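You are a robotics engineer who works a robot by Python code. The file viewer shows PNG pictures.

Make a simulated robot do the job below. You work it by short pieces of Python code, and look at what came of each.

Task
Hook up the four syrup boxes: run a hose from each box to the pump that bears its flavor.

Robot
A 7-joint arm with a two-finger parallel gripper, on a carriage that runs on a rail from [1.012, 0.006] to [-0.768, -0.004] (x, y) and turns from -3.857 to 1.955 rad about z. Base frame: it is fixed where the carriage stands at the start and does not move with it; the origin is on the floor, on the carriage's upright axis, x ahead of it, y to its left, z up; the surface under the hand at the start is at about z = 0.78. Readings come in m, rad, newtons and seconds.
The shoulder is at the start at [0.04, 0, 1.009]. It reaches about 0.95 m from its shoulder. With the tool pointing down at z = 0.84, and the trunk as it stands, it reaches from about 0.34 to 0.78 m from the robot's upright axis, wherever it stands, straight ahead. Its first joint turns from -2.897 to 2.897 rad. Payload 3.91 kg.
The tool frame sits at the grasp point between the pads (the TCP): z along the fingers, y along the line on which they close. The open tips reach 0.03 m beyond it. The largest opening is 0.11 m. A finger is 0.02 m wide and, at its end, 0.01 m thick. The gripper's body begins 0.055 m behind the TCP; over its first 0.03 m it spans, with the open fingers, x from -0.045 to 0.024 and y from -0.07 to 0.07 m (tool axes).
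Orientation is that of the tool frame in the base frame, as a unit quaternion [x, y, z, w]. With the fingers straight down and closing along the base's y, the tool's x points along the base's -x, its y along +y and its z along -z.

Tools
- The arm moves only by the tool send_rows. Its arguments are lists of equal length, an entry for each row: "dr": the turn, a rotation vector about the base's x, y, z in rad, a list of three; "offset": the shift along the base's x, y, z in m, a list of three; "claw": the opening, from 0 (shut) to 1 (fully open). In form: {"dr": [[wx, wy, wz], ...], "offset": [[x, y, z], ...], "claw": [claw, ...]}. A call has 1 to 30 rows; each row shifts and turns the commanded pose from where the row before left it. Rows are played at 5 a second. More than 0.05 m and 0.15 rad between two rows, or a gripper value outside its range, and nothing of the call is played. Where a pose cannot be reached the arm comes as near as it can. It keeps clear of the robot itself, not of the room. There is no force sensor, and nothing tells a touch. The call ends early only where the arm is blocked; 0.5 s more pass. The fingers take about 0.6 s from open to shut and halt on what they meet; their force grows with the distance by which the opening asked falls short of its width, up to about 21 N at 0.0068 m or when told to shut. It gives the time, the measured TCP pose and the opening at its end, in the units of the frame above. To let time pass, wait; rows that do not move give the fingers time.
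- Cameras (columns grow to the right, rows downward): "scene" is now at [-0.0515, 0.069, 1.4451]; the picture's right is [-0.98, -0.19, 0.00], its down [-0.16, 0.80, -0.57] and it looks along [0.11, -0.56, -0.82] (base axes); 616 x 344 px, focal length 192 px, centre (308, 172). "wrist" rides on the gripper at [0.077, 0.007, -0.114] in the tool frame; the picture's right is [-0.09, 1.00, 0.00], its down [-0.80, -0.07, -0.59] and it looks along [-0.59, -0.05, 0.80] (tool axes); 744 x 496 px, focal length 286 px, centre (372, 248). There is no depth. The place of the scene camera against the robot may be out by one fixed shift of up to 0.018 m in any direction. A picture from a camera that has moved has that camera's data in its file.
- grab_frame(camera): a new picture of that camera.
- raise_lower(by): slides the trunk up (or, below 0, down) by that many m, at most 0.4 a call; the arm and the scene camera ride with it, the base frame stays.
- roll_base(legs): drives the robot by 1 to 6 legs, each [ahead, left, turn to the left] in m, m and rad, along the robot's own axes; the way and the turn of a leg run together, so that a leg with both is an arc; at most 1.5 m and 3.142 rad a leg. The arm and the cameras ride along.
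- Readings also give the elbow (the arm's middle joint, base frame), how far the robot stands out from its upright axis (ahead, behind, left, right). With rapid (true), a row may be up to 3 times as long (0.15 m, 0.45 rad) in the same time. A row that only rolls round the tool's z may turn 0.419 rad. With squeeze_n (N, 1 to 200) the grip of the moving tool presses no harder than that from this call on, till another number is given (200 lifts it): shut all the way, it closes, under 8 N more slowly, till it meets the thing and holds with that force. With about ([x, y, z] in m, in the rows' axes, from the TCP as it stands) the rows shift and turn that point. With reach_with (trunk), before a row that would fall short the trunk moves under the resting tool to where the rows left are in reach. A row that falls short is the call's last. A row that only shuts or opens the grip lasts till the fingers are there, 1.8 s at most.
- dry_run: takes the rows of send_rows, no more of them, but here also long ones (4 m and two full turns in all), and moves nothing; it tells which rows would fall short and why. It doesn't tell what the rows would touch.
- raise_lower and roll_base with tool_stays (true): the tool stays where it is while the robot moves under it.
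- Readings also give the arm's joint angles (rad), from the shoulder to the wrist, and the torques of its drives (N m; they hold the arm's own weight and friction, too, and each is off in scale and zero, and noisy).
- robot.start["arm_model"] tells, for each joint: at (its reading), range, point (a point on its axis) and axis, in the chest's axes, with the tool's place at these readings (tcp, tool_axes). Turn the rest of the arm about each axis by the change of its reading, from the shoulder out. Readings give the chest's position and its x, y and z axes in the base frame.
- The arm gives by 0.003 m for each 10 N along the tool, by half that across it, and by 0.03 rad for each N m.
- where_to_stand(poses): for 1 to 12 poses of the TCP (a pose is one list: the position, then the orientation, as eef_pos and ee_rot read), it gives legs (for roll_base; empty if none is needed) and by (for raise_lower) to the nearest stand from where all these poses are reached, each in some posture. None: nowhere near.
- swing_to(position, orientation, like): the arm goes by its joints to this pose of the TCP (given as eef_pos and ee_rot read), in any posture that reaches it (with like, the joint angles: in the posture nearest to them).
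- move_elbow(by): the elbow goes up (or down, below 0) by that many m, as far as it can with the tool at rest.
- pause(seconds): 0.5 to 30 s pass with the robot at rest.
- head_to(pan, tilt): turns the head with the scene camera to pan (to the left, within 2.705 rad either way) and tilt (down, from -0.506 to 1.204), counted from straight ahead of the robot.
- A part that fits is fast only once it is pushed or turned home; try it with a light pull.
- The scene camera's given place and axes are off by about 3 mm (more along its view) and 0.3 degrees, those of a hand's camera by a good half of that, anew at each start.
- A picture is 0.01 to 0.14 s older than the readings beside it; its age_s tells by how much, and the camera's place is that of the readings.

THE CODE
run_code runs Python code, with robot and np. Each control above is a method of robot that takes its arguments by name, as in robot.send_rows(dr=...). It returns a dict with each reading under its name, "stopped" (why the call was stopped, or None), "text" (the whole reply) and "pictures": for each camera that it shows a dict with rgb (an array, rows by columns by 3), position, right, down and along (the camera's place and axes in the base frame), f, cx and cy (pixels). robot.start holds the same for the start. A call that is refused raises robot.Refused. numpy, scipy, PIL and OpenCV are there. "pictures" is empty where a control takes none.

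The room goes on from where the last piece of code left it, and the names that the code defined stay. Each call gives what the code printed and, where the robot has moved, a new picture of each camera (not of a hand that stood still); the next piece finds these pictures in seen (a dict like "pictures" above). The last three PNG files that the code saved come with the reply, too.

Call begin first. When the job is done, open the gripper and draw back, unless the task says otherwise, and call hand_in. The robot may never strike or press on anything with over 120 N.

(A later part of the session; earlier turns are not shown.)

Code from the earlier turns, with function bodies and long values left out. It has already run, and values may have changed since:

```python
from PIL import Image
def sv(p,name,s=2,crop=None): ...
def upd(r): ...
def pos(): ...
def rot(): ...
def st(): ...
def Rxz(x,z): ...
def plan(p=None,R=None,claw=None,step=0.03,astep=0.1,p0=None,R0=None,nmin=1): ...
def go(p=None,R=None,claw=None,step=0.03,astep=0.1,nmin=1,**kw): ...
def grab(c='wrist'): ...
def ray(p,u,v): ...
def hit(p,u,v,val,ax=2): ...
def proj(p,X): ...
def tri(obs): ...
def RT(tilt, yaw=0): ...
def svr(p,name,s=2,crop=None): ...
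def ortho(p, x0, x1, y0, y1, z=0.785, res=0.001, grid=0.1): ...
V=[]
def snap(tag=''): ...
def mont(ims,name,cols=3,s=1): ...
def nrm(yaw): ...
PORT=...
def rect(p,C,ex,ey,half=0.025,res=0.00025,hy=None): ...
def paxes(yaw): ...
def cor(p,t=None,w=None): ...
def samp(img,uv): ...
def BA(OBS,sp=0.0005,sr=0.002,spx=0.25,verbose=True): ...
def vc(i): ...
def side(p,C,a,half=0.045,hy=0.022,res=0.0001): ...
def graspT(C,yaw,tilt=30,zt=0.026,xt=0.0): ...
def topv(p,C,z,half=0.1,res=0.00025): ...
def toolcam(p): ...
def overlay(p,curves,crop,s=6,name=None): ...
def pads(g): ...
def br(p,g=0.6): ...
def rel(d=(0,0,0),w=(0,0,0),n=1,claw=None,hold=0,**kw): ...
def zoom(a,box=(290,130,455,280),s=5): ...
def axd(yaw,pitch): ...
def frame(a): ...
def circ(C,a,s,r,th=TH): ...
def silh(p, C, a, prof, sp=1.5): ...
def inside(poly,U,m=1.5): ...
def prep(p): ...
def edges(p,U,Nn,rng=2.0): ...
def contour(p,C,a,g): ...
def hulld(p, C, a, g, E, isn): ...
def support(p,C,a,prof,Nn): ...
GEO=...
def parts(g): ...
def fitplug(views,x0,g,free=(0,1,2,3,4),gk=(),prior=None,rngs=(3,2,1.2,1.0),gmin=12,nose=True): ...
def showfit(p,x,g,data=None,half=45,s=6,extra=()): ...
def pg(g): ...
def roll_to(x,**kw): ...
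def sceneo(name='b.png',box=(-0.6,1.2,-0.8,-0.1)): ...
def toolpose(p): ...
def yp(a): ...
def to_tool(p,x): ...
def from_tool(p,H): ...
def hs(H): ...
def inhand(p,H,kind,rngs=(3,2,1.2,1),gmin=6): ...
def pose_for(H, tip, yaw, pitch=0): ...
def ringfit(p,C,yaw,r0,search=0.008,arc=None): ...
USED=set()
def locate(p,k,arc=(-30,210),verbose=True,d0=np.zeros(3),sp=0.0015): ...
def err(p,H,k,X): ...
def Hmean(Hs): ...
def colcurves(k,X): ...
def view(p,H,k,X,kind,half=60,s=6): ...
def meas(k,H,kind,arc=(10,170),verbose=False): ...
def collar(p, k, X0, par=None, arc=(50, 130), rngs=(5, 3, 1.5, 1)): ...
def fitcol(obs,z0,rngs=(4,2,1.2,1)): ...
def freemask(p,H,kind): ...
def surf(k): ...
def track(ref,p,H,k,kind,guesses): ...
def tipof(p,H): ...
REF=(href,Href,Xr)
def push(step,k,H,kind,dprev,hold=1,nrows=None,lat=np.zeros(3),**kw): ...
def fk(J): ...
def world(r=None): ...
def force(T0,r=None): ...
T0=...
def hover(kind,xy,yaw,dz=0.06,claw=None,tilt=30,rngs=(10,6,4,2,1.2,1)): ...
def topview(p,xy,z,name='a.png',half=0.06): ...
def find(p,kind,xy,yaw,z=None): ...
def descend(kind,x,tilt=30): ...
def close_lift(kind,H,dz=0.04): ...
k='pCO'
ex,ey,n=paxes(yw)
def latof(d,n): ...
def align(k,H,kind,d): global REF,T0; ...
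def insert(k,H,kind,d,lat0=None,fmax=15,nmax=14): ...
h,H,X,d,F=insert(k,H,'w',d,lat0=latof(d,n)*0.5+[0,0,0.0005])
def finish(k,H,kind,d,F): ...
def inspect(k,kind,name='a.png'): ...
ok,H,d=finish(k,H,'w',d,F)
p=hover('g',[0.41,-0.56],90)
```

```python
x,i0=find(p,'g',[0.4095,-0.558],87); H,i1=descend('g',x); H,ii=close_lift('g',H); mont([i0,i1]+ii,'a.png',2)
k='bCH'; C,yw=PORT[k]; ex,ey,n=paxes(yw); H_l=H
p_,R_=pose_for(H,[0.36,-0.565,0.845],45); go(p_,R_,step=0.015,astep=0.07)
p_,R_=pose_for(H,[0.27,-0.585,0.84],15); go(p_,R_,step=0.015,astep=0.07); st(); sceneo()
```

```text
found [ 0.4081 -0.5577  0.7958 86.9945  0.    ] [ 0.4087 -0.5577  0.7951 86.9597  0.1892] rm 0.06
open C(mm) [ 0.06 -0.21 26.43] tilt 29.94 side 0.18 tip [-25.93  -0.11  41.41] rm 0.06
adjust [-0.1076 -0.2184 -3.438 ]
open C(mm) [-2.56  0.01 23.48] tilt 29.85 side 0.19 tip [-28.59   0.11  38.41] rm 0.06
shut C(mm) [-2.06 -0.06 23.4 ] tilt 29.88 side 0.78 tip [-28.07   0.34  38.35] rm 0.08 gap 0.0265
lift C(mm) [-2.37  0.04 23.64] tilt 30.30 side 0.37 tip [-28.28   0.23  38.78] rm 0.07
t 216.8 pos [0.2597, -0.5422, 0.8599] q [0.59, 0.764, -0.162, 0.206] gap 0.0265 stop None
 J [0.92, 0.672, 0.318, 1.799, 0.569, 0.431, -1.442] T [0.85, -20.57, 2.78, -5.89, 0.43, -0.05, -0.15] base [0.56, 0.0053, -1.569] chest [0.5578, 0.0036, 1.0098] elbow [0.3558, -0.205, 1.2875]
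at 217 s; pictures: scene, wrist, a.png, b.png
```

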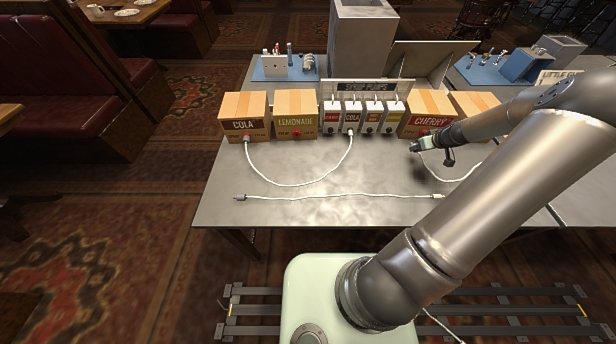

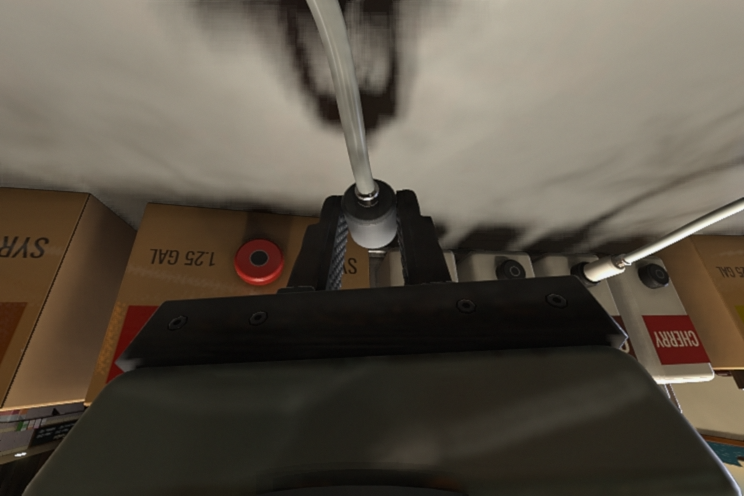

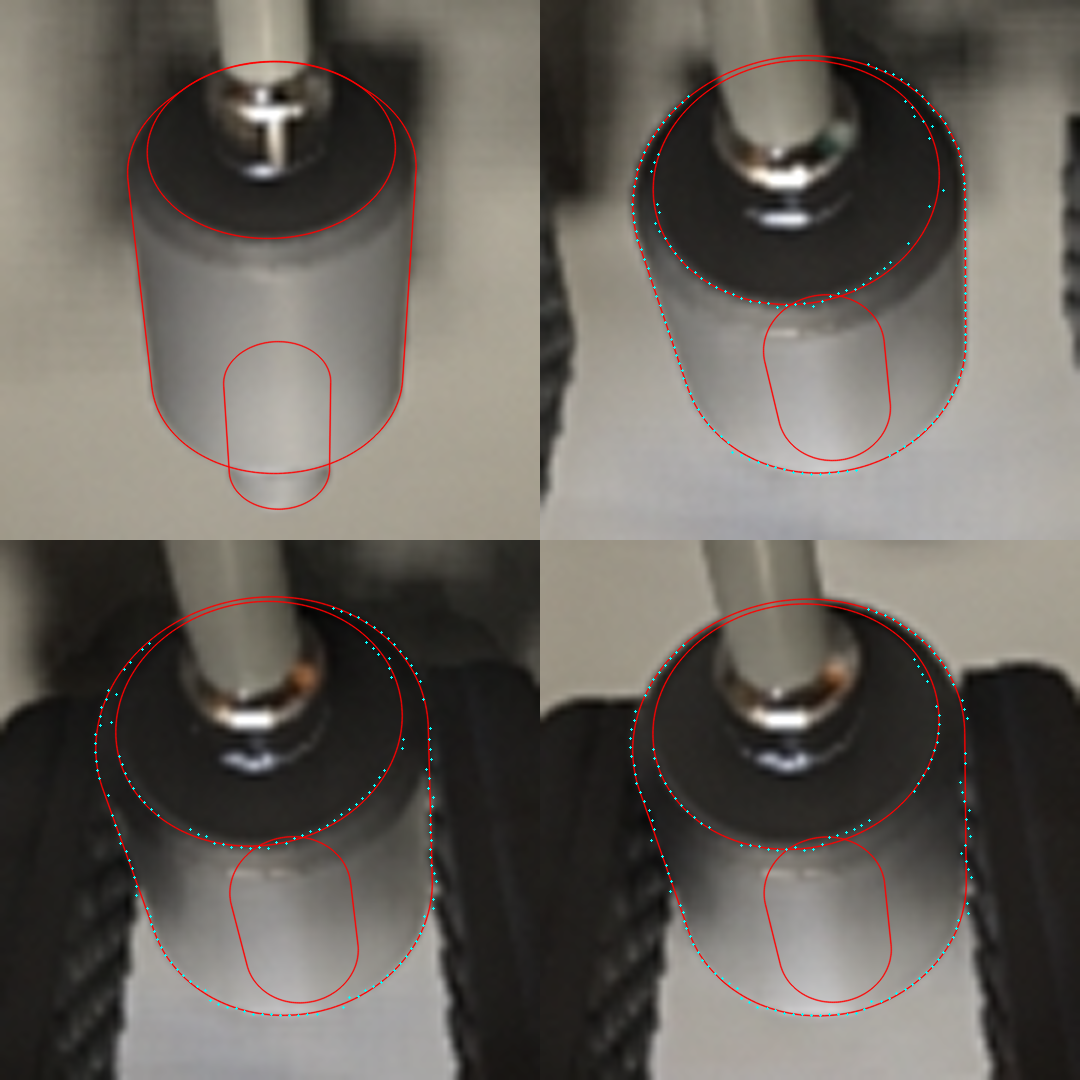

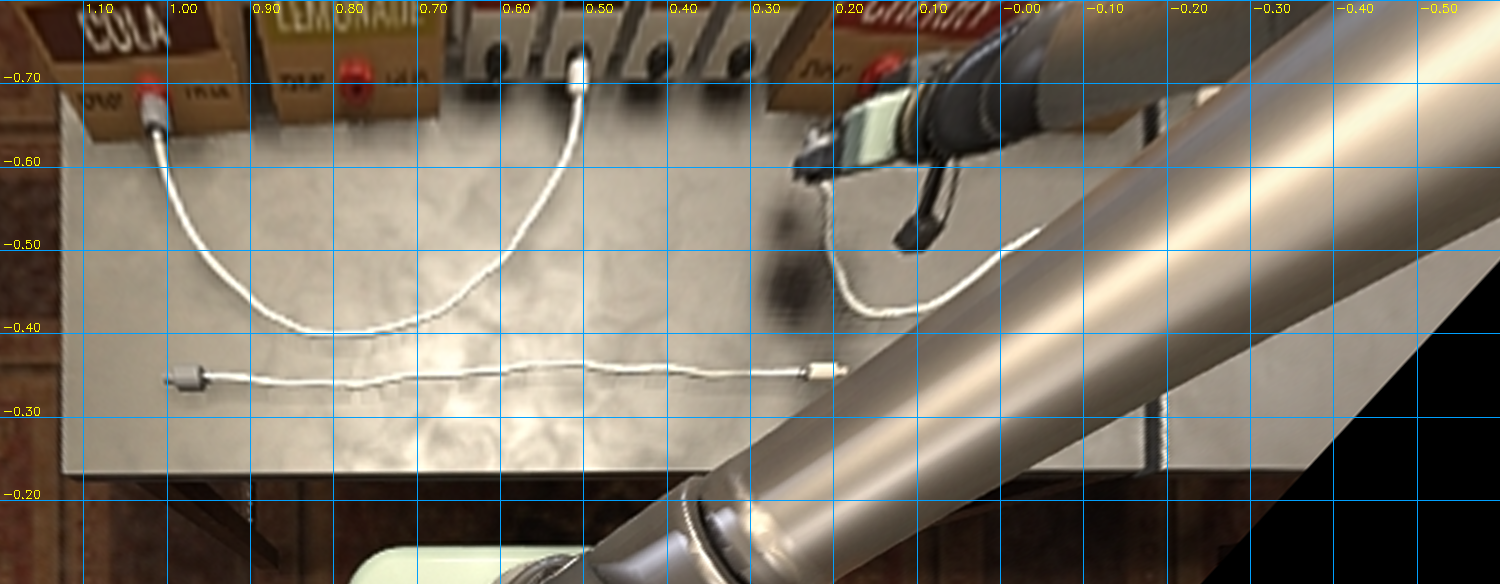

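```python
p_,R_=pose_for(H,C-0.035*n+[0,0,0.003],yw); go(p_,R_,step=0.015,astep=0.07)
p_,R_=pose_for(H,C-0.025*n,yw); go(p_,R_,step=0.006); st(); sceneo()
h,H,X,d=meas(k,H,'g',arc=(-30,210),verbose=True)
if np.linalg.norm(latof(d,n))<0.005: h,H,X,d=align(k,H,'g',d)
```

```text
t 219.2 pos [0.1919, -0.5798, 0.8511] q [0.705, 0.659, -0.193, 0.178] gap 0.0265 stop None
 J [0.777, 0.763, 0.126, 1.611, 0.586, 0.394, -1.133] T [0.42, -24.11, 1.73, -5.95, 0.4, -0.34, -0.14] base [0.56, 0.0053, -1.569] chest [0.5577, 0.0036, 1.0098] elbow [0.3582, -0.2462, 1.2601]
  ring pLE [-0.87 -0.    0.92] r 4.80 q 1.00 True
  ring bCH [-0.54  0.04  0.8 ] r 6.86 q 0.97 True
  ring bRB [-0.04  0.    0.7 ] r 6.83 q 1.00 True
C(mm) [-2.23  0.11 23.13] tilt 29.83 side 0.50 tip [-28.26   0.37  38.06] rm 0.10 X off [-0.59 -0.38  0.63] ['pLE', 'bCH', 'bRB'] eef [0.1919, -0.5798, 0.8511]
  port-tip: along 25.59 side -0.03 up -0.56 mm; yaw err -0.22 pitch 0.56
C(mm) [-2.29  0.11 23.21] tilt 29.75 side 0.44 tip [-28.34   0.34  38.1 ] rm 0.10 X off [ 0.16 -0.75 -0.25] ['pLE', 'bCH', 'bRB'] eef [0.1918, -0.5899, 0.8517]
  port-tip: along 15.45 side 0.10 up -0.01 mm; yaw err -0.25 pitch 0.64
step 10.4 C(mm) [-2.64  0.1  23.71] tilt 29.52 side 0.30 tip [-28.74   0.26  38.49] rm 0.10 [0.02, 0.03, 0.06] eef [0.1915, -0.6002, 0.8506] T [-0.08, -24.01, 0.92, -6.44, 0.3, -0.3, -0.09] Xoff [-0.4  0.6  0.8]
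  port-tip: along 4.13 side -0.33 up 0.49 mm; yaw err -0.16 pitch 0.82
step 1.6 C(mm) [-1.01  0.18 21.48] tilt 30.25 side 0.48 tip [-26.92   0.43  36.59] rm 0.09 [0.03, 0.03, 0.06] eef [0.1911, -0.6021, 0.8518] T [-0.18, -24.8, 0.91, -6.64, 0.29, -0.23, -0.07] Xoff [-0.6  0.8  0.3]
  port-tip: along 5.61 side 0.07 up -0.95 mm; yaw err -0.21 pitch 0.02
step 0.0 C(mm) [-1.05  0.16 21.51] tilt 30.18 side 0.52 tip [-26.98   0.43  36.6 ] rm 0.07 [0.03, 0.04, 0.09] eef [0.1917, -0.6006, 0.8497] T [0.39, -24.34, 1.16, -6.3, 0.35, -0.31, -0.11] Xoff [-0.6  0.6 -0.7]
  port-tip: along 5.50 side 0.05 up 0.08 mm; yaw err -0.27 pitch 0.16
at 223 s; pictures: scene, wrist, b.png, a.png
```

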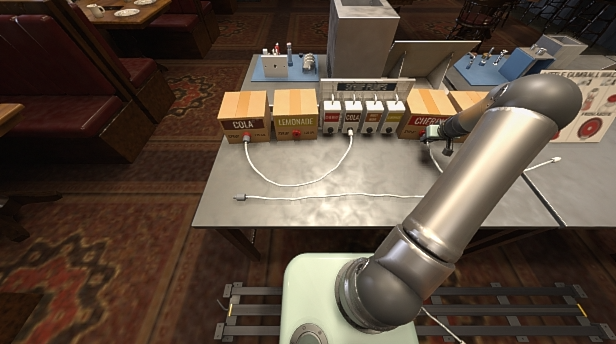

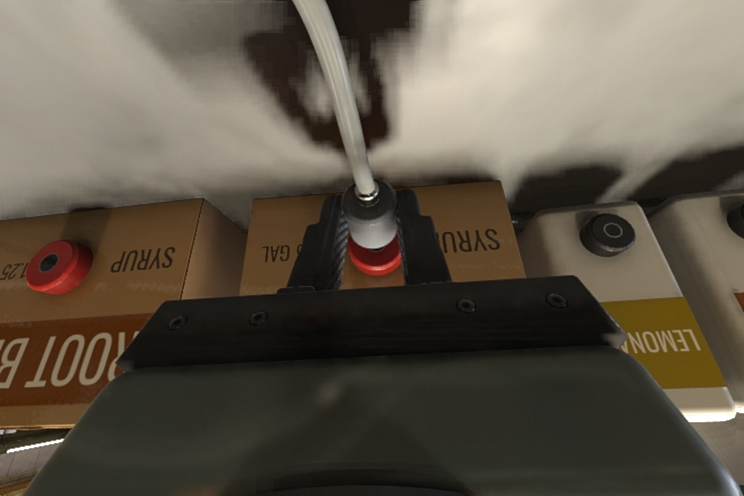

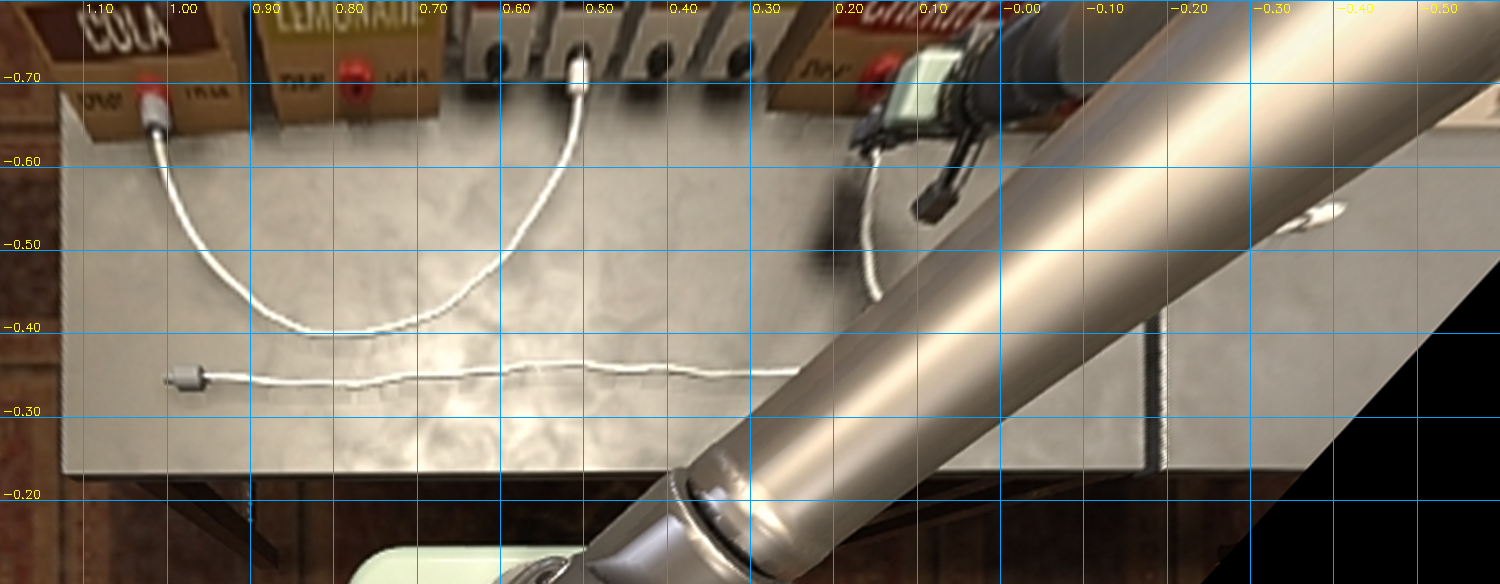

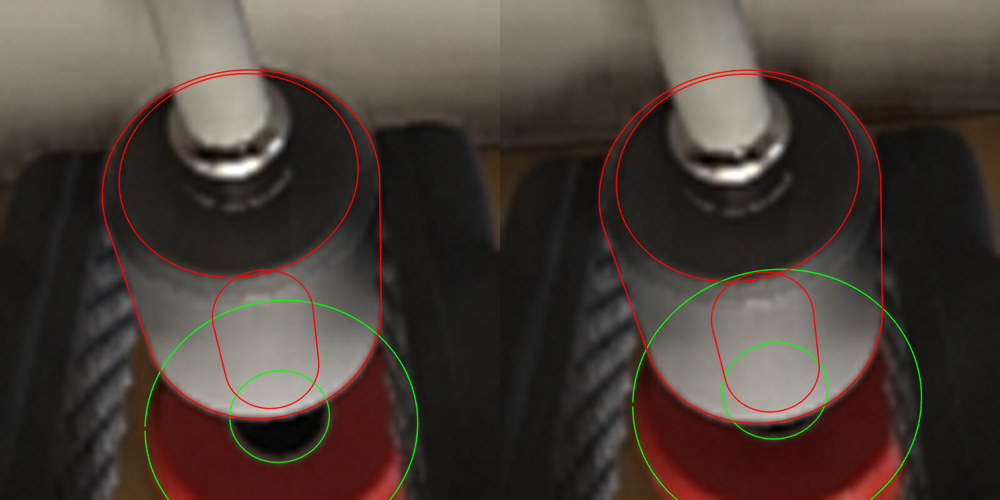

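```python
_inhand0=inhand; PIN={'d':None}
def camdist(H): return np.linalg.norm(H[0]-toolcam(V[-1])['position'])
def inhand(p,H,kind,rngs=(3,2,1.2,1),gmin=6):
    H2,rm,im=_inhand0(p,H,kind,rngs,gmin)
    if PIN['d'] is not None:
        o=toolcam(p)['position']; H2=(o+(H2[0]-o)*PIN['d']/np.linalg.norm(H2[0]-o),H2[1])
    return H2,rm,im
print(camdist(H_l),camdist(REF[1]),camdist(H)); PIN['d']=(camdist(H_l)+camdist(REF[1]))/2
H,_,_=inhand(h,H,'g'); print(hs(H)); d,_=err(h,H,k,X)
for i in range(3):
    if np.linalg.norm(latof(d,n))<0.0004: break
    h,H,X,d,im=push(0.0,k,H,'g',d,lat=latof(d,n))
h,H,X,d,F=insert(k,H,'g',d,lat0=latof(d,n)*0.5)
```

```text
0.1575259130400932 0.1571064746378913 0.15501471268654954
C(mm) [-2.19  0.05 23.51] tilt 30.17 side 0.50 tip [-28.12   0.31  38.59]
  port-tip: along 3.51 side -0.08 up 1.22 mm; yaw err -0.25 pitch 0.17
step 0.0 C(mm) [-2.32  0.11 23.44] tilt 29.81 side 0.28 tip [-28.35   0.26  38.35] rm 0.11 [0.03, 0.03, 0.06] eef [0.1922, -0.6019, 0.8501] T [-0.24, -24.62, 0.98, -6.6, 0.29, -0.25, -0.07] Xoff [ 0.7  1.  -0.8]
  port-tip: along 3.49 side -0.19 up 0.08 mm; yaw err -0.07 pitch 0.51
step 2.5 C(mm) [-2.17  0.06 23.52] tilt 30.22 side 0.53 tip [-28.09   0.34  38.62] rm 0.09 [0.03, 0.02, 0.07] eef [0.1911, -0.6042, 0.8522] T [0.22, -24.39, 1.02, -6.31, 0.34, -0.4, -0.1] Xoff [ 0.1  0.4 -1.1]
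  port-tip: along 0.16 side 0.33 up -0.51 mm; yaw err -0.33 pitch 0.08
   F [-0.3 -0.1 -0.1] along 0.1
step 2.5 C(mm) [-2.17  0.06 23.52] tilt 30.20 side 0.48 tip [-28.1    0.31  38.61] rm 0.09 [0.04, 0.02, 0.06] eef [0.1931, -0.6069, 0.8525] T [0.07, -24.56, 0.89, -6.37, 0.3, -0.36, -0.1] Xoff [-0.6  0.7  0. ]
  port-tip: along -1.99 side 0.31 up -0.36 mm; yaw err -0.33 pitch 0.15
   F [-0.2  0.1  0.3] along -0.1
step 2.5 C(mm) [-2.17  0.07 23.52] tilt 30.23 side 0.44 tip [-28.09   0.3   38.63] rm 0.09 [0.04, 0.03, 0.05] eef [0.19, -0.6078, 0.8508] T [-0.86, -25.32, 1.36, -7.26, 0.41, -0.44, -0.05] Xoff [0.6 1.1 0.2]
  port-tip: along -3.23 side 0.09 up 0.61 mm; yaw err -0.23 pitch -0.01
   F [ 0.1 -1.2  1.2] along 1.2
step 2.5 C(mm) [-2.18  0.08 23.52] tilt 30.13 side 0.42 tip [-28.12   0.3   38.57] rm 0.08 [0.05, 0.03, 0.04] eef [0.1902, -0.6125, 0.8504] T [-1.18, -26.33, 1.54, -8.46, 0.55, -0.62, -0.05] Xoff [0.8 0.6 0.3]
  port-tip: along -5.57 side -0.11 up 0.86 mm; yaw err -0.23 pitch -0.08
   F [-0.  -2.2  2.7] along 2.2
step 2.5 C(mm) [-2.31  0.12 23.44] tilt 29.80 side 0.26 tip [-28.34   0.25  38.35] rm 0.10 [0.06, 0.03, 0.07] eef [0.1903, -0.6138, 0.8515] T [-0.91, -26.48, 2.09, -8.49, 0.7, -0.83, -0.11] Xoff [-0.1 -0.  -0.3]
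  port-tip: along -8.01 side -0.17 up 0.51 mm; yaw err -0.10 pitch 0.18
   F [-0.4 -3.2  2.5] along 3.3
step 2.5 C(mm) [-2.33  0.12 23.43] tilt 29.76 side 0.19 tip [-28.38   0.22  38.32] rm 0.11 [0.06, 0.04, 0.06] eef [0.1914, -0.6147, 0.8517] T [-1.58, -27.28, 2.49, -9.04, 0.79, -1.03, -0.09] Xoff [ 1.1  0.7 -0.4]
  port-tip: along -10.38 side -0.22 up 0.55 mm; yaw err -0.03 pitch 0.15
   F [-0.5 -4.6  3. ] along 4.6
step 2.5 C(mm) [-2.35  0.13 23.42] tilt 29.65 side 0.15 tip [-28.42   0.21  38.26] rm 0.10 [0.06, 0.03, 0.08] eef [0.1894, -0.6155, 0.8505] T [-2.24, -28.04, 3.28, -9.81, 1.03, -1.36, -0.1] Xoff [ 0.6 -0.2 -0.3]
  port-tip: along -11.40 side -0.24 up 0.49 mm; yaw err 0.05 pitch 0.16
   F [-0.7 -7.   3.4] along 7.0
step 2.5 C(mm) [-2.36  0.13 23.41] tilt 29.81 side 0.10 tip [-28.39   0.18  38.33] rm 0.10 [0.07, 0.03, 0.07] eef [0.1905, -0.6182, 0.8513] T [-3.68, -28.25, 4.02, -11.28, 1.18, -1.83, -0.06] Xoff [-0.2  0.6 -0.5]
  port-tip: along -12.50 side -0.18 up 0.61 mm; yaw err 0.14 pitch -0.13
   F [ -1.4 -11.2   2.7] along 11.3
step 2.5 C(mm) [-2.33  0.12 23.43] tilt 29.79 side 0.21 tip [-28.36   0.23  38.34] rm 0.10 [0.07, 0.04, 0.13] eef [0.1896, -0.6215, 0.8511] T [-1.92, -28.61, 3.4, -9.93, 1.12, -1.52, -0.13] Xoff [-0.5  0.3  0.4]
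  port-tip: along -16.52 side -0.16 up 0.67 mm; yaw err -0.03 pitch -0.04
   F [-1.  -7.1  3.9] along 7.1
step 2.5 C(mm) [-2.32  0.14 23.44] tilt 29.86 side 0.12 tip [-28.33   0.2   38.38] rm 0.10 [0.08, 0.03, 0.15] eef [0.1896, -0.6217, 0.8512] T [-2.9, -28.94, 4.09, -11.19, 1.27, -2.06, -0.13] Xoff [ 0.4  0.5 -0. ]
  port-tip: along -16.60 side -0.18 up 0.70 mm; yaw err 0.04 pitch -0.21
   F [ -2.  -11.    3.3] along 11.1
step 2.5 C(mm) [-2.29  0.12 23.46] tilt 29.91 side -0.15 tip [-28.29   0.04  38.42] rm 0.10 [0.08, 0.03, 0.17] eef [0.1896, -0.6219, 0.8513] T [-4.58, -28.69, 4.44, -14.02, 1.58, -3.11, -0.06] Xoff [-0.5  0.4  0.4]
  port-tip: along -16.71 side -0.20 up 0.78 mm; yaw err 0.32 pitch -0.42
   F [ -4.6 -18.5   1.5] along 18.8
at 229 s; pictures: scene, wrist, a.png
```

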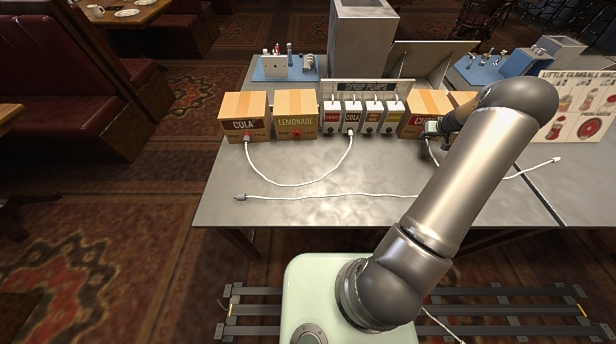

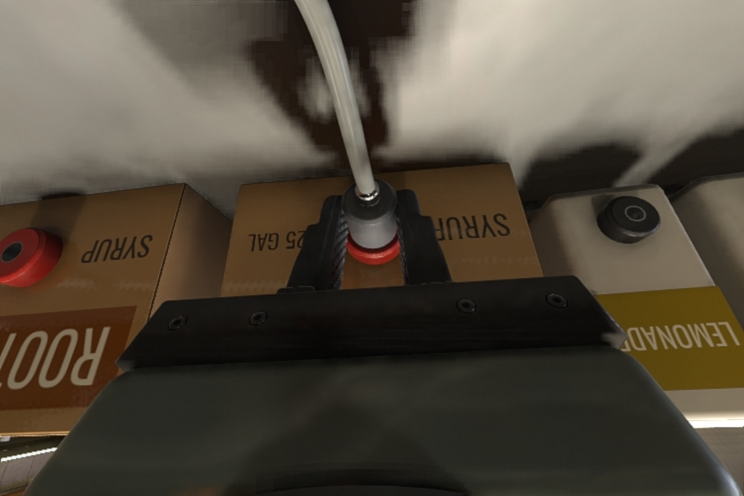

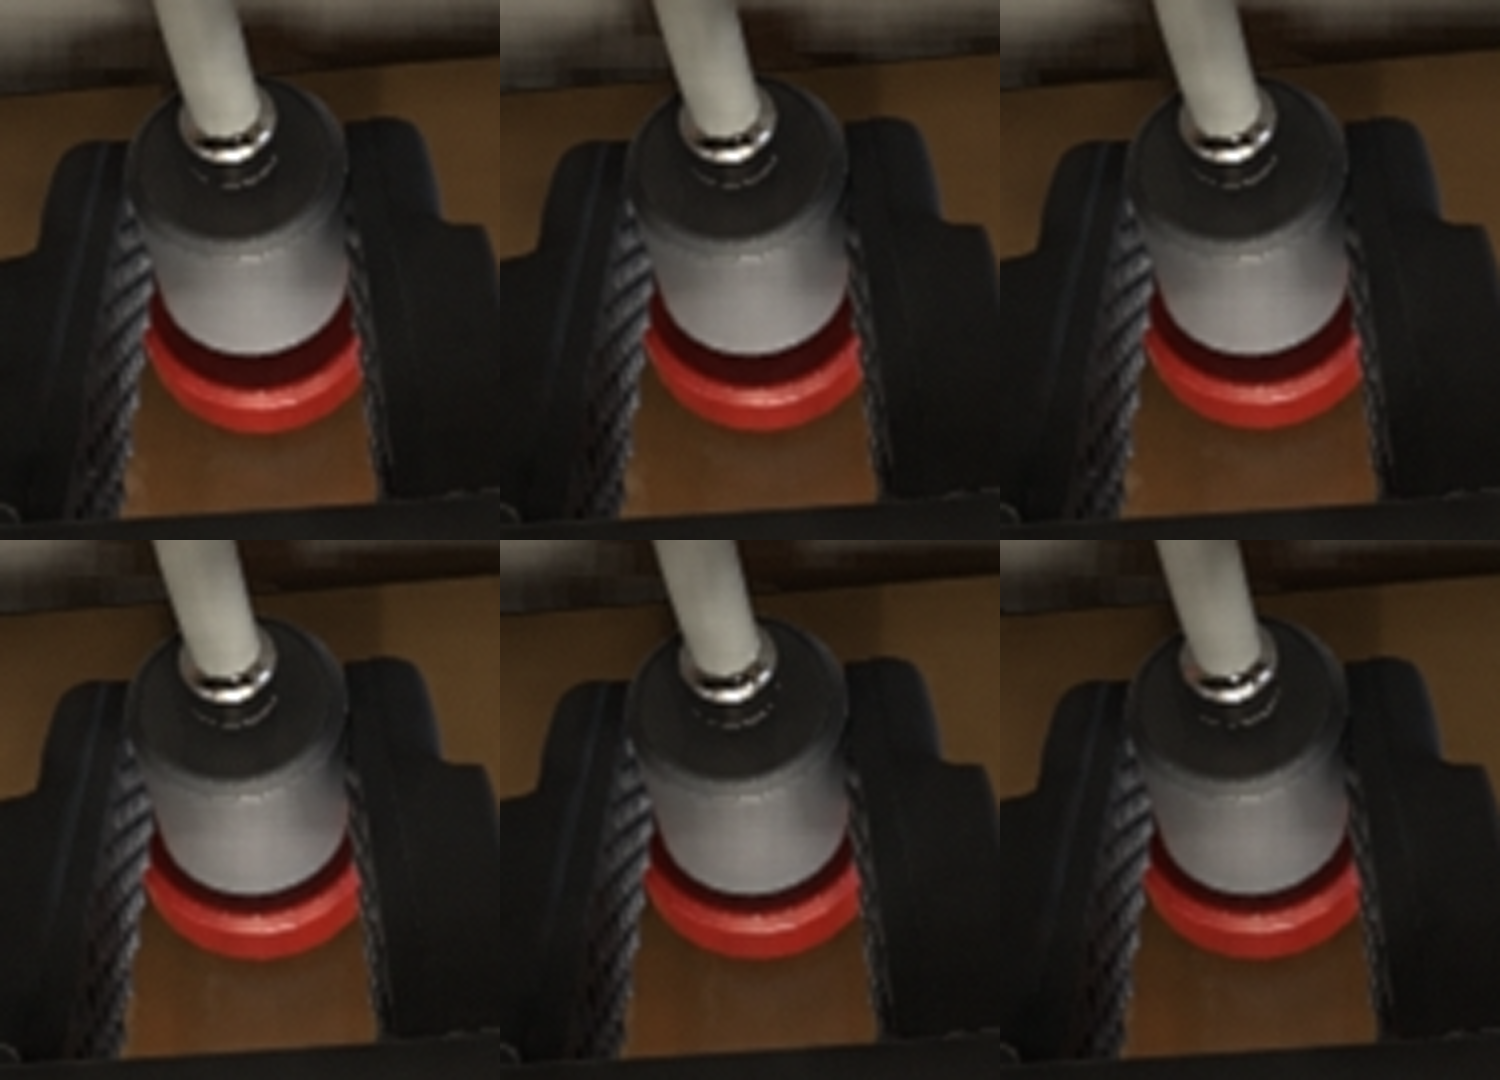

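```python
ok,H,d=finish(k,H,'g',d,F); PIN['d']=None
if ok:
    go([0.24,-0.58,0.95],RT(5,-30),claw=0.8); inspect(k,'g'); st()
    go([0.4,-0.48,1.05],RT(10,-30)); roll_to(0.72); upd(robot.move_elbow(by=0.1)); st(); sceneo()
```

```text
step -7.8 C(mm) [-2.27  0.08 23.46] tilt 29.79 side -0.20 tip [-28.31  -0.03  38.37] rm 0.11 [0.07, 0.03, 0.14] eef [0.1899, -0.6217, 0.851] T [-0.3, -27.08, 1.81, -8.28, 0.58, -0.63, -0.17] Xoff [-0.8 -1.1 -0.5]
  port-tip: along -16.75 side -0.19 up 0.73 mm; yaw err 0.57 pitch 0.17
   F [ 0.1 -0.9  3.9]
step -1.5 C(mm) [-2.33  0.07 23.43] tilt 29.64 side -0.15 tip [-28.4   -0.01  38.27] rm 0.10 [0.06, 0.04, 0.12] eef [0.1899, -0.6216, 0.8508] T [1.65, -26.35, 0.58, -6.33, 0.28, -0.02, -0.17] Xoff [-0.4  0.1 -0.3]
  port-tip: along -16.70 side -0.25 up 0.53 mm; yaw err 0.35 pitch 0.66
   F [0.8 4.6 4.1]
held True moved 0.01 mm
step 5.7 C(mm) [-2.23  0.09 23.49] tilt 29.88 side -0.16 tip [-28.25   0.01  38.43] rm 0.10 [0.06, 0.06, 0.14] eef [0.1896, -0.6218, 0.8511] T [-1.54, -28.44, 2.46, -10.85, 1.01, -1.83, -0.03] Xoff [0.9 0.1 0.6]
  port-tip: along -16.71 side -0.25 up 0.81 mm; yaw err 0.08 pitch -0.10
   F [-2.6 -8.   3.5]
step -3.0 C(mm) [-2.31  0.11 23.45] tilt 29.73 side -0.25 tip [-28.36  -0.02  38.32] rm 0.10 [0.07, 0.04, 0.13] eef [0.1898, -0.6217, 0.851] T [-0.25, -27.38, 1.44, -8.74, 0.67, -1.01, -0.16] Xoff [0.7 0.1 1.1]
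  port-tip: along -16.74 side -0.27 up 0.65 mm; yaw err 0.38 pitch 0.19
   F [-1.1 -2.4  3.6]
seated offset [ 0.1614  0.1572  0.1817 -0.2933  0.9291] 0.06505840420334169
t 236.5 pos [0.2396, -0.5816, 0.9505] q [0.867, 0.496, -0.038, 0.02] gap 0.0881 stop None
 J [0.297, 0.728, -0.391, 1.323, 0.297, 1.061, -0.187] T [-0.17, -23.65, -2.48, -6.45, 0.21, -0.17, -0.09] base [0.56, 0.0053, -1.569] chest [0.5592, 0.004, 1.0086] elbow [0.4626, -0.2984, 1.2706]
t 240.6 pos [0.5585, -0.478, 1.049] q [0.861, 0.502, -0.074, 0.041] gap 0.0881 stop None
 J [-0.058, 0.171, -0.436, 1.88, 0.056, 0.939, 0.122] T [0.09, -13.07, -0.61, -6.96, 0.12, -0.2, -0.1] base [0.7187, 0.0017, -1.565] chest [0.7175, 0.004, 1.0103] elbow [0.7083, -0.1334, 1.3784]
at 241 s; pictures: scene, wrist, a.png, b.png
```

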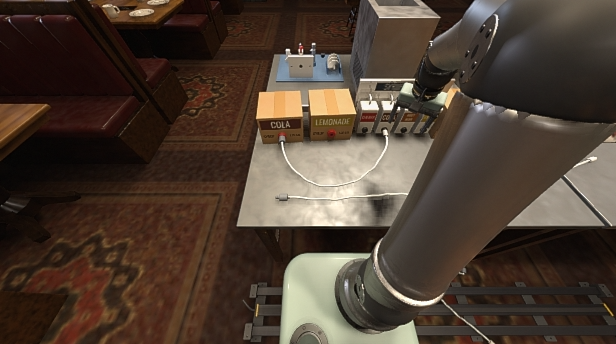

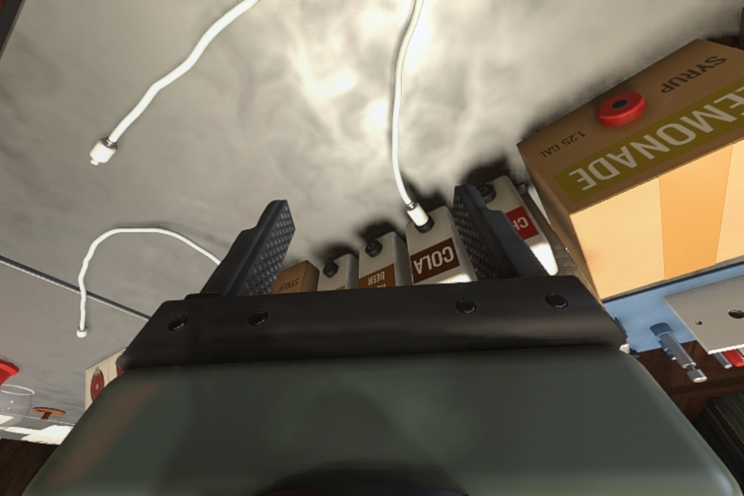

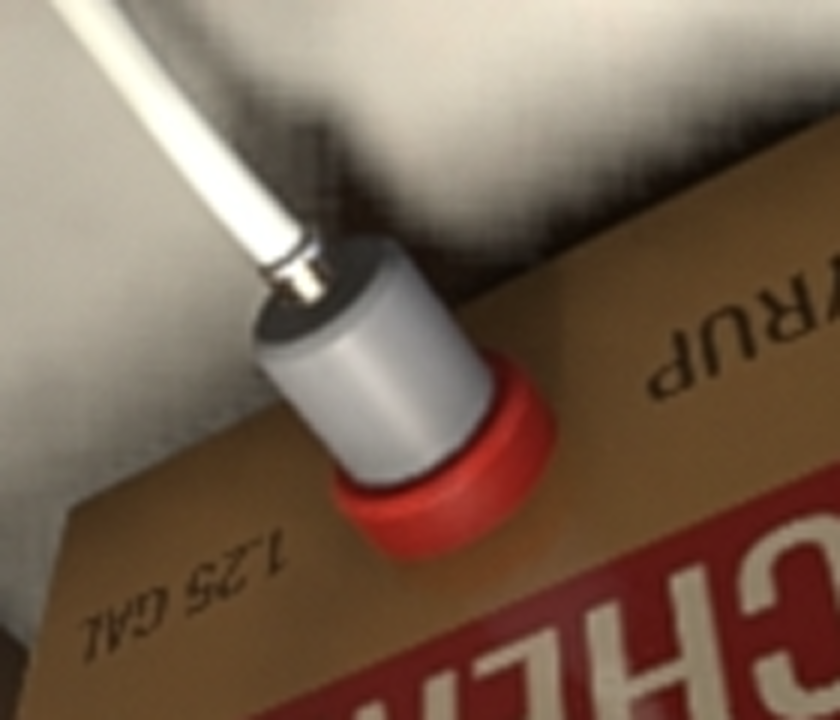

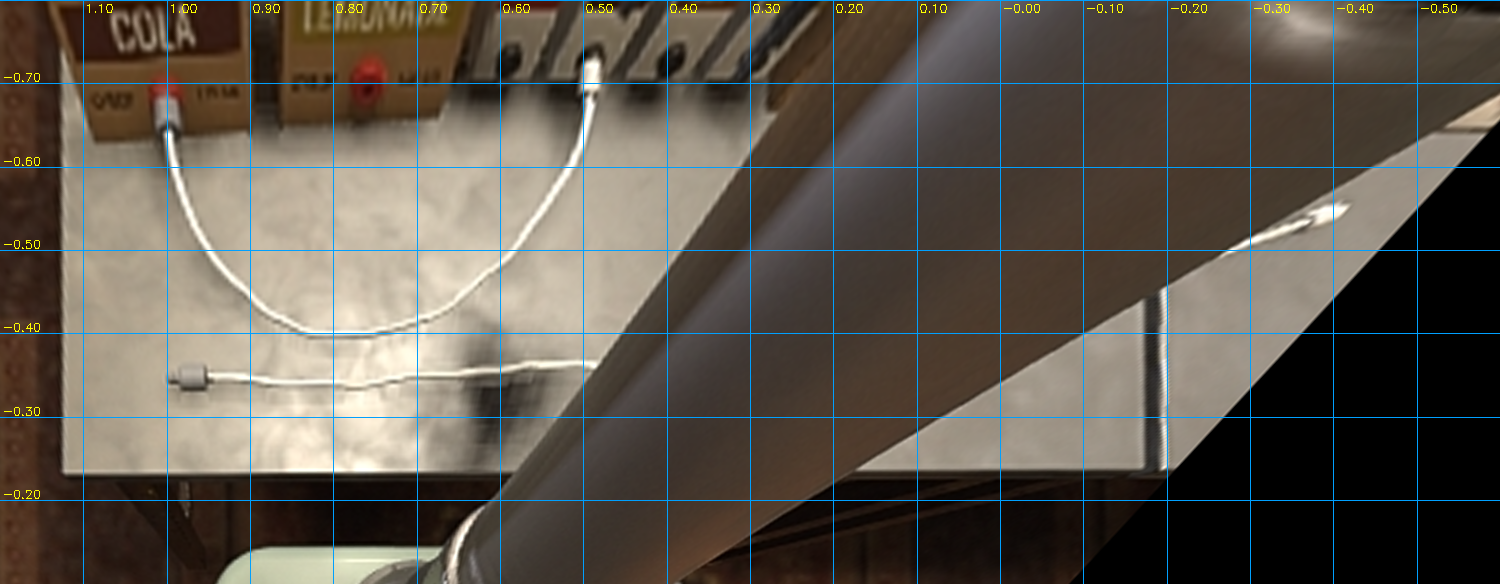

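```python
go([0.33,-0.40,0.98],RT(25,-70),claw=0.036/0.11)
p=hover('w',[0.222,-0.352],-90); st(); topview(p,[0.222,-0.352],0.7915)
```

```text
t 244.5 pos [0.2348, -0.3527, 0.8745] q [0.966, 0.001, -0.257, 0.002] gap 0.0362 stop None
 J [0.367, 0.684, -0.67, 1.885, 0.23, 0.286, 0.531] T [-0.55, -19.31, -4.2, -4.99, -0.02, -0.57, -0.14] base [0.7154, -0.0006, -1.573] chest [0.7176, 0.0043, 1.0103] elbow [0.6034, -0.2763, 1.2824]
at 244 s; pictures: scene, wrist, a.png
```

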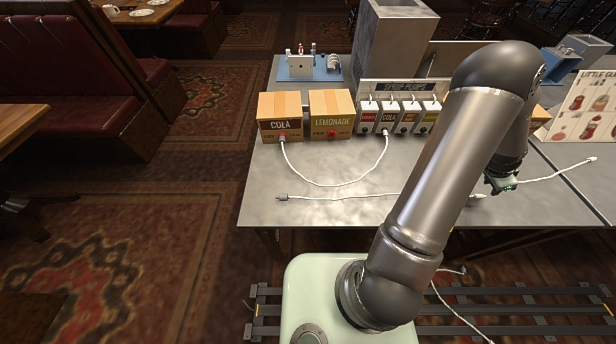

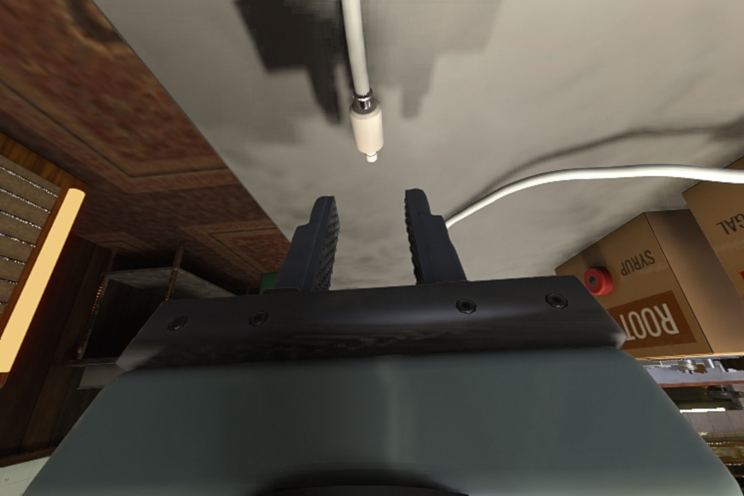

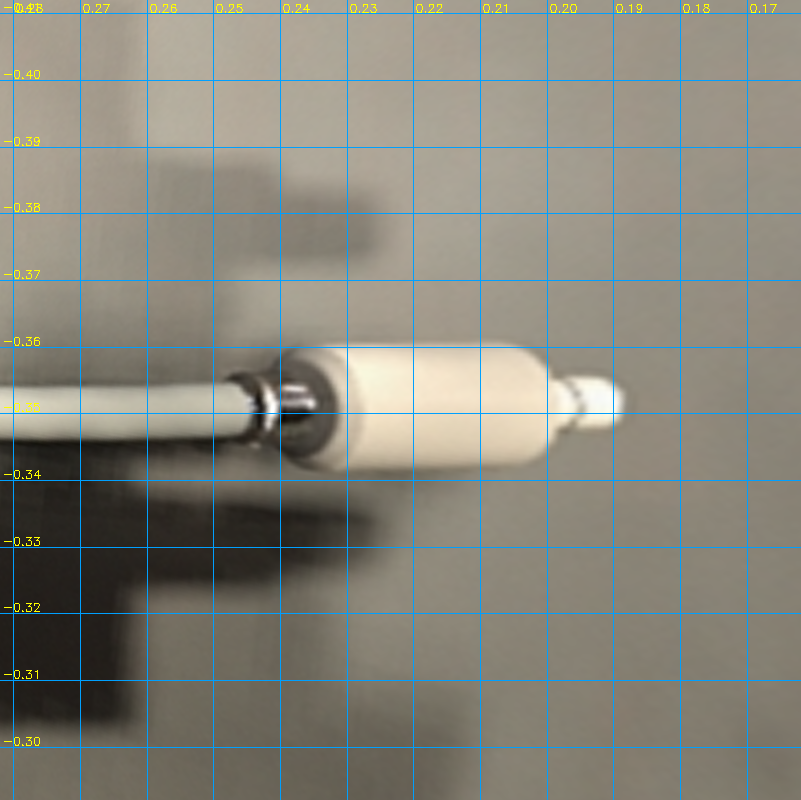

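```python
x,i0=find(p,'w',[0.2215,-0.3513],-89); H,i1=descend('w',x); H_o=H; H,ii=close_lift('w',H,dz=0.05); mont([i0,i1]+ii,'c.png',2)
k='pLE'; C,yw=PORT[k]; ex,ey,n=paxes(yw); H_l=H
for tp,y_ in (([0.225,-0.47,0.86],-65),([0.295,-0.575,0.855],-30)):
    p_,R_=pose_for(H,tp,y_); go(p_,R_,step=0.015,astep=0.07)
p_,R_=pose_for(H,C-0.04*n+[0,0,0.005],yw); go(p_,R_,step=0.015,astep=0.07)
p_,R_=pose_for(H,C-0.025*n,yw); go(p_,R_,step=0.006); st(); sceneo()
h,H,X,d=meas(k,H,'w',arc=(-30,210),verbose=True); print(camdist(H_o),camdist(H_l),camdist(H))
PIN['d']=np.mean([camdist(H_l),camdist(H)])
if np.linalg.norm(latof(d,n))<0.005: h,H,X,d=align(k,H,'w',d)
```

```text
found [  0.2219  -0.3511   0.7913 -88.9674   0.    ] [  0.2172  -0.351    0.7866 -88.8042   1.6165] rm 0.12
open C(mm) [ 4.36  2.1  24.86] tilt 29.94 side 0.48 tip [-21.64   2.35  39.83] rm 0.08
adjust [ 6.1069 -2.0057 -1.6729]
open C(mm) [-1.89  0.43 26.99] tilt 30.51 side 0.50 tip [-27.74   0.69  42.22] rm 0.10
shut C(mm) [-2.28 -0.07 27.27] tilt 29.78 side 0.61 tip [-28.31   0.25  42.17] rm 0.13 gap 0.018
lift C(mm) [-1.86  0.07 26.73] tilt 29.68 side 0.48 tip [-27.92   0.32  41.59] rm 0.19
t 256.5 pos [0.3403, -0.5979, 0.8532] q [0.686, 0.681, -0.181, 0.182] gap 0.018 stop None
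 J [0.998, 0.867, 0.478, 1.492, -0.038, 0.445, -0.709] T [0.24, -24.85, 4.14, -5.85, 0.26, -0.53, -0.11] base [0.7154, -0.0006, -1.573] chest [0.7176, 0.004, 1.0103] elbow [0.4677, -0.2174, 1.2309]
  ring pRB [ 1.18  0.   -1.46] r 4.81 q 1.00 True
  ring pLE [ 1.01  0.   -1.48] r 4.82 q 1.00 True
C(mm) [-1.64  0.12 25.95] tilt 29.99 side -0.34 tip [-27.63  -0.06  40.94] rm 0.10 X off [ 1.03  0.78 -1.14] ['pRB', 'pLE'] eef [0.3403, -0.5979, 0.8532]
  port-tip: along 25.60 side -0.25 up 0.56 mm; yaw err 0.74 pitch -0.25
0.16018361757149907 0.15995901990882402 0.15916795367419892
C(mm) [-1.81  0.12 26.3 ] tilt 30.08 side -0.31 tip [-27.77  -0.04  41.34] rm 0.14 X off [0.92 0.81 0.94] ['pRB', 'pLE'] eef [0.3423, -0.6084, 0.8542]
  port-tip: along 14.76 side 1.18 up 0.04 mm; yaw err 0.71 pitch -0.35
step 9.8 C(mm) [-1.77  0.13 26.33] tilt 30.20 side -0.28 tip [-27.7   -0.01  41.42] rm 0.11 [0.04, 0.07] eef [0.3409, -0.6162, 0.8556] T [0.2, -24.68, 4.17, -6.2, 0.27, -0.51, -0.15] Xoff [ 0.9  0.1 -0.2]
  port-tip: along 4.76 side -0.84 up 0.01 mm; yaw err 0.74 pitch -0.55
step 2.3 C(mm) [-1.76  0.13 26.33] tilt 30.28 side -0.30 tip [-27.67  -0.02  41.46] rm 0.12 [0.02, 0.06] eef [0.3421, -0.6199, 0.854] T [-0.02, -24.9, 3.7, -6.36, 0.22, -0.52, -0.09] Xoff [ 1.1 -1.3  0.2]
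  port-tip: along 1.84 side 0.45 up 0.48 mm; yaw err 0.75 pitch -0.64
step 0.0 C(mm) [-1.75  0.13 26.34] tilt 30.33 side -0.22 tip [-27.64   0.02  41.49] rm 0.11 [0.04, 0.06] eef [0.34, -0.621, 0.8545] T [0.47, -24.88, 4.38, -6.45, 0.29, -0.42, -0.17] Xoff [-0.5  0.9  0.5]
  port-tip: along 1.98 side -0.49 up -0.50 mm; yaw err 0.77 pitch -0.63
step 0.0 C(mm) [-1.74  0.14 26.34] tilt 30.36 side -0.30 tip [-27.63  -0.02  41.51] rm 0.12 [0.03, 0.05] eef [0.3407, -0.6218, 0.8535] T [-0.02, -25.0, 3.79, -6.08, 0.25, -0.53, -0.08] Xoff [-0.4 -0.4 -0.4]
  port-tip: along 1.91 side 0.35 up 0.57 mm; yaw err 0.83 pitch -0.66
step 0.0 C(mm) [-1.73  0.12 26.35] tilt 30.41 side -0.24 tip [-27.6   -0.01  41.54] rm 0.11 [0.02, 0.06] eef [0.3415, -0.6218, 0.8537] T [0.36, -25.18, 4.15, -6.3, 0.27, -0.47, -0.11] Xoff [-0.   1.2  0.9]
  port-tip: along 1.95 side 0.38 up -0.25 mm; yaw err 0.72 pitch -0.70
at 262 s; pictures: scene, wrist, c.png, b.png, a.png
```

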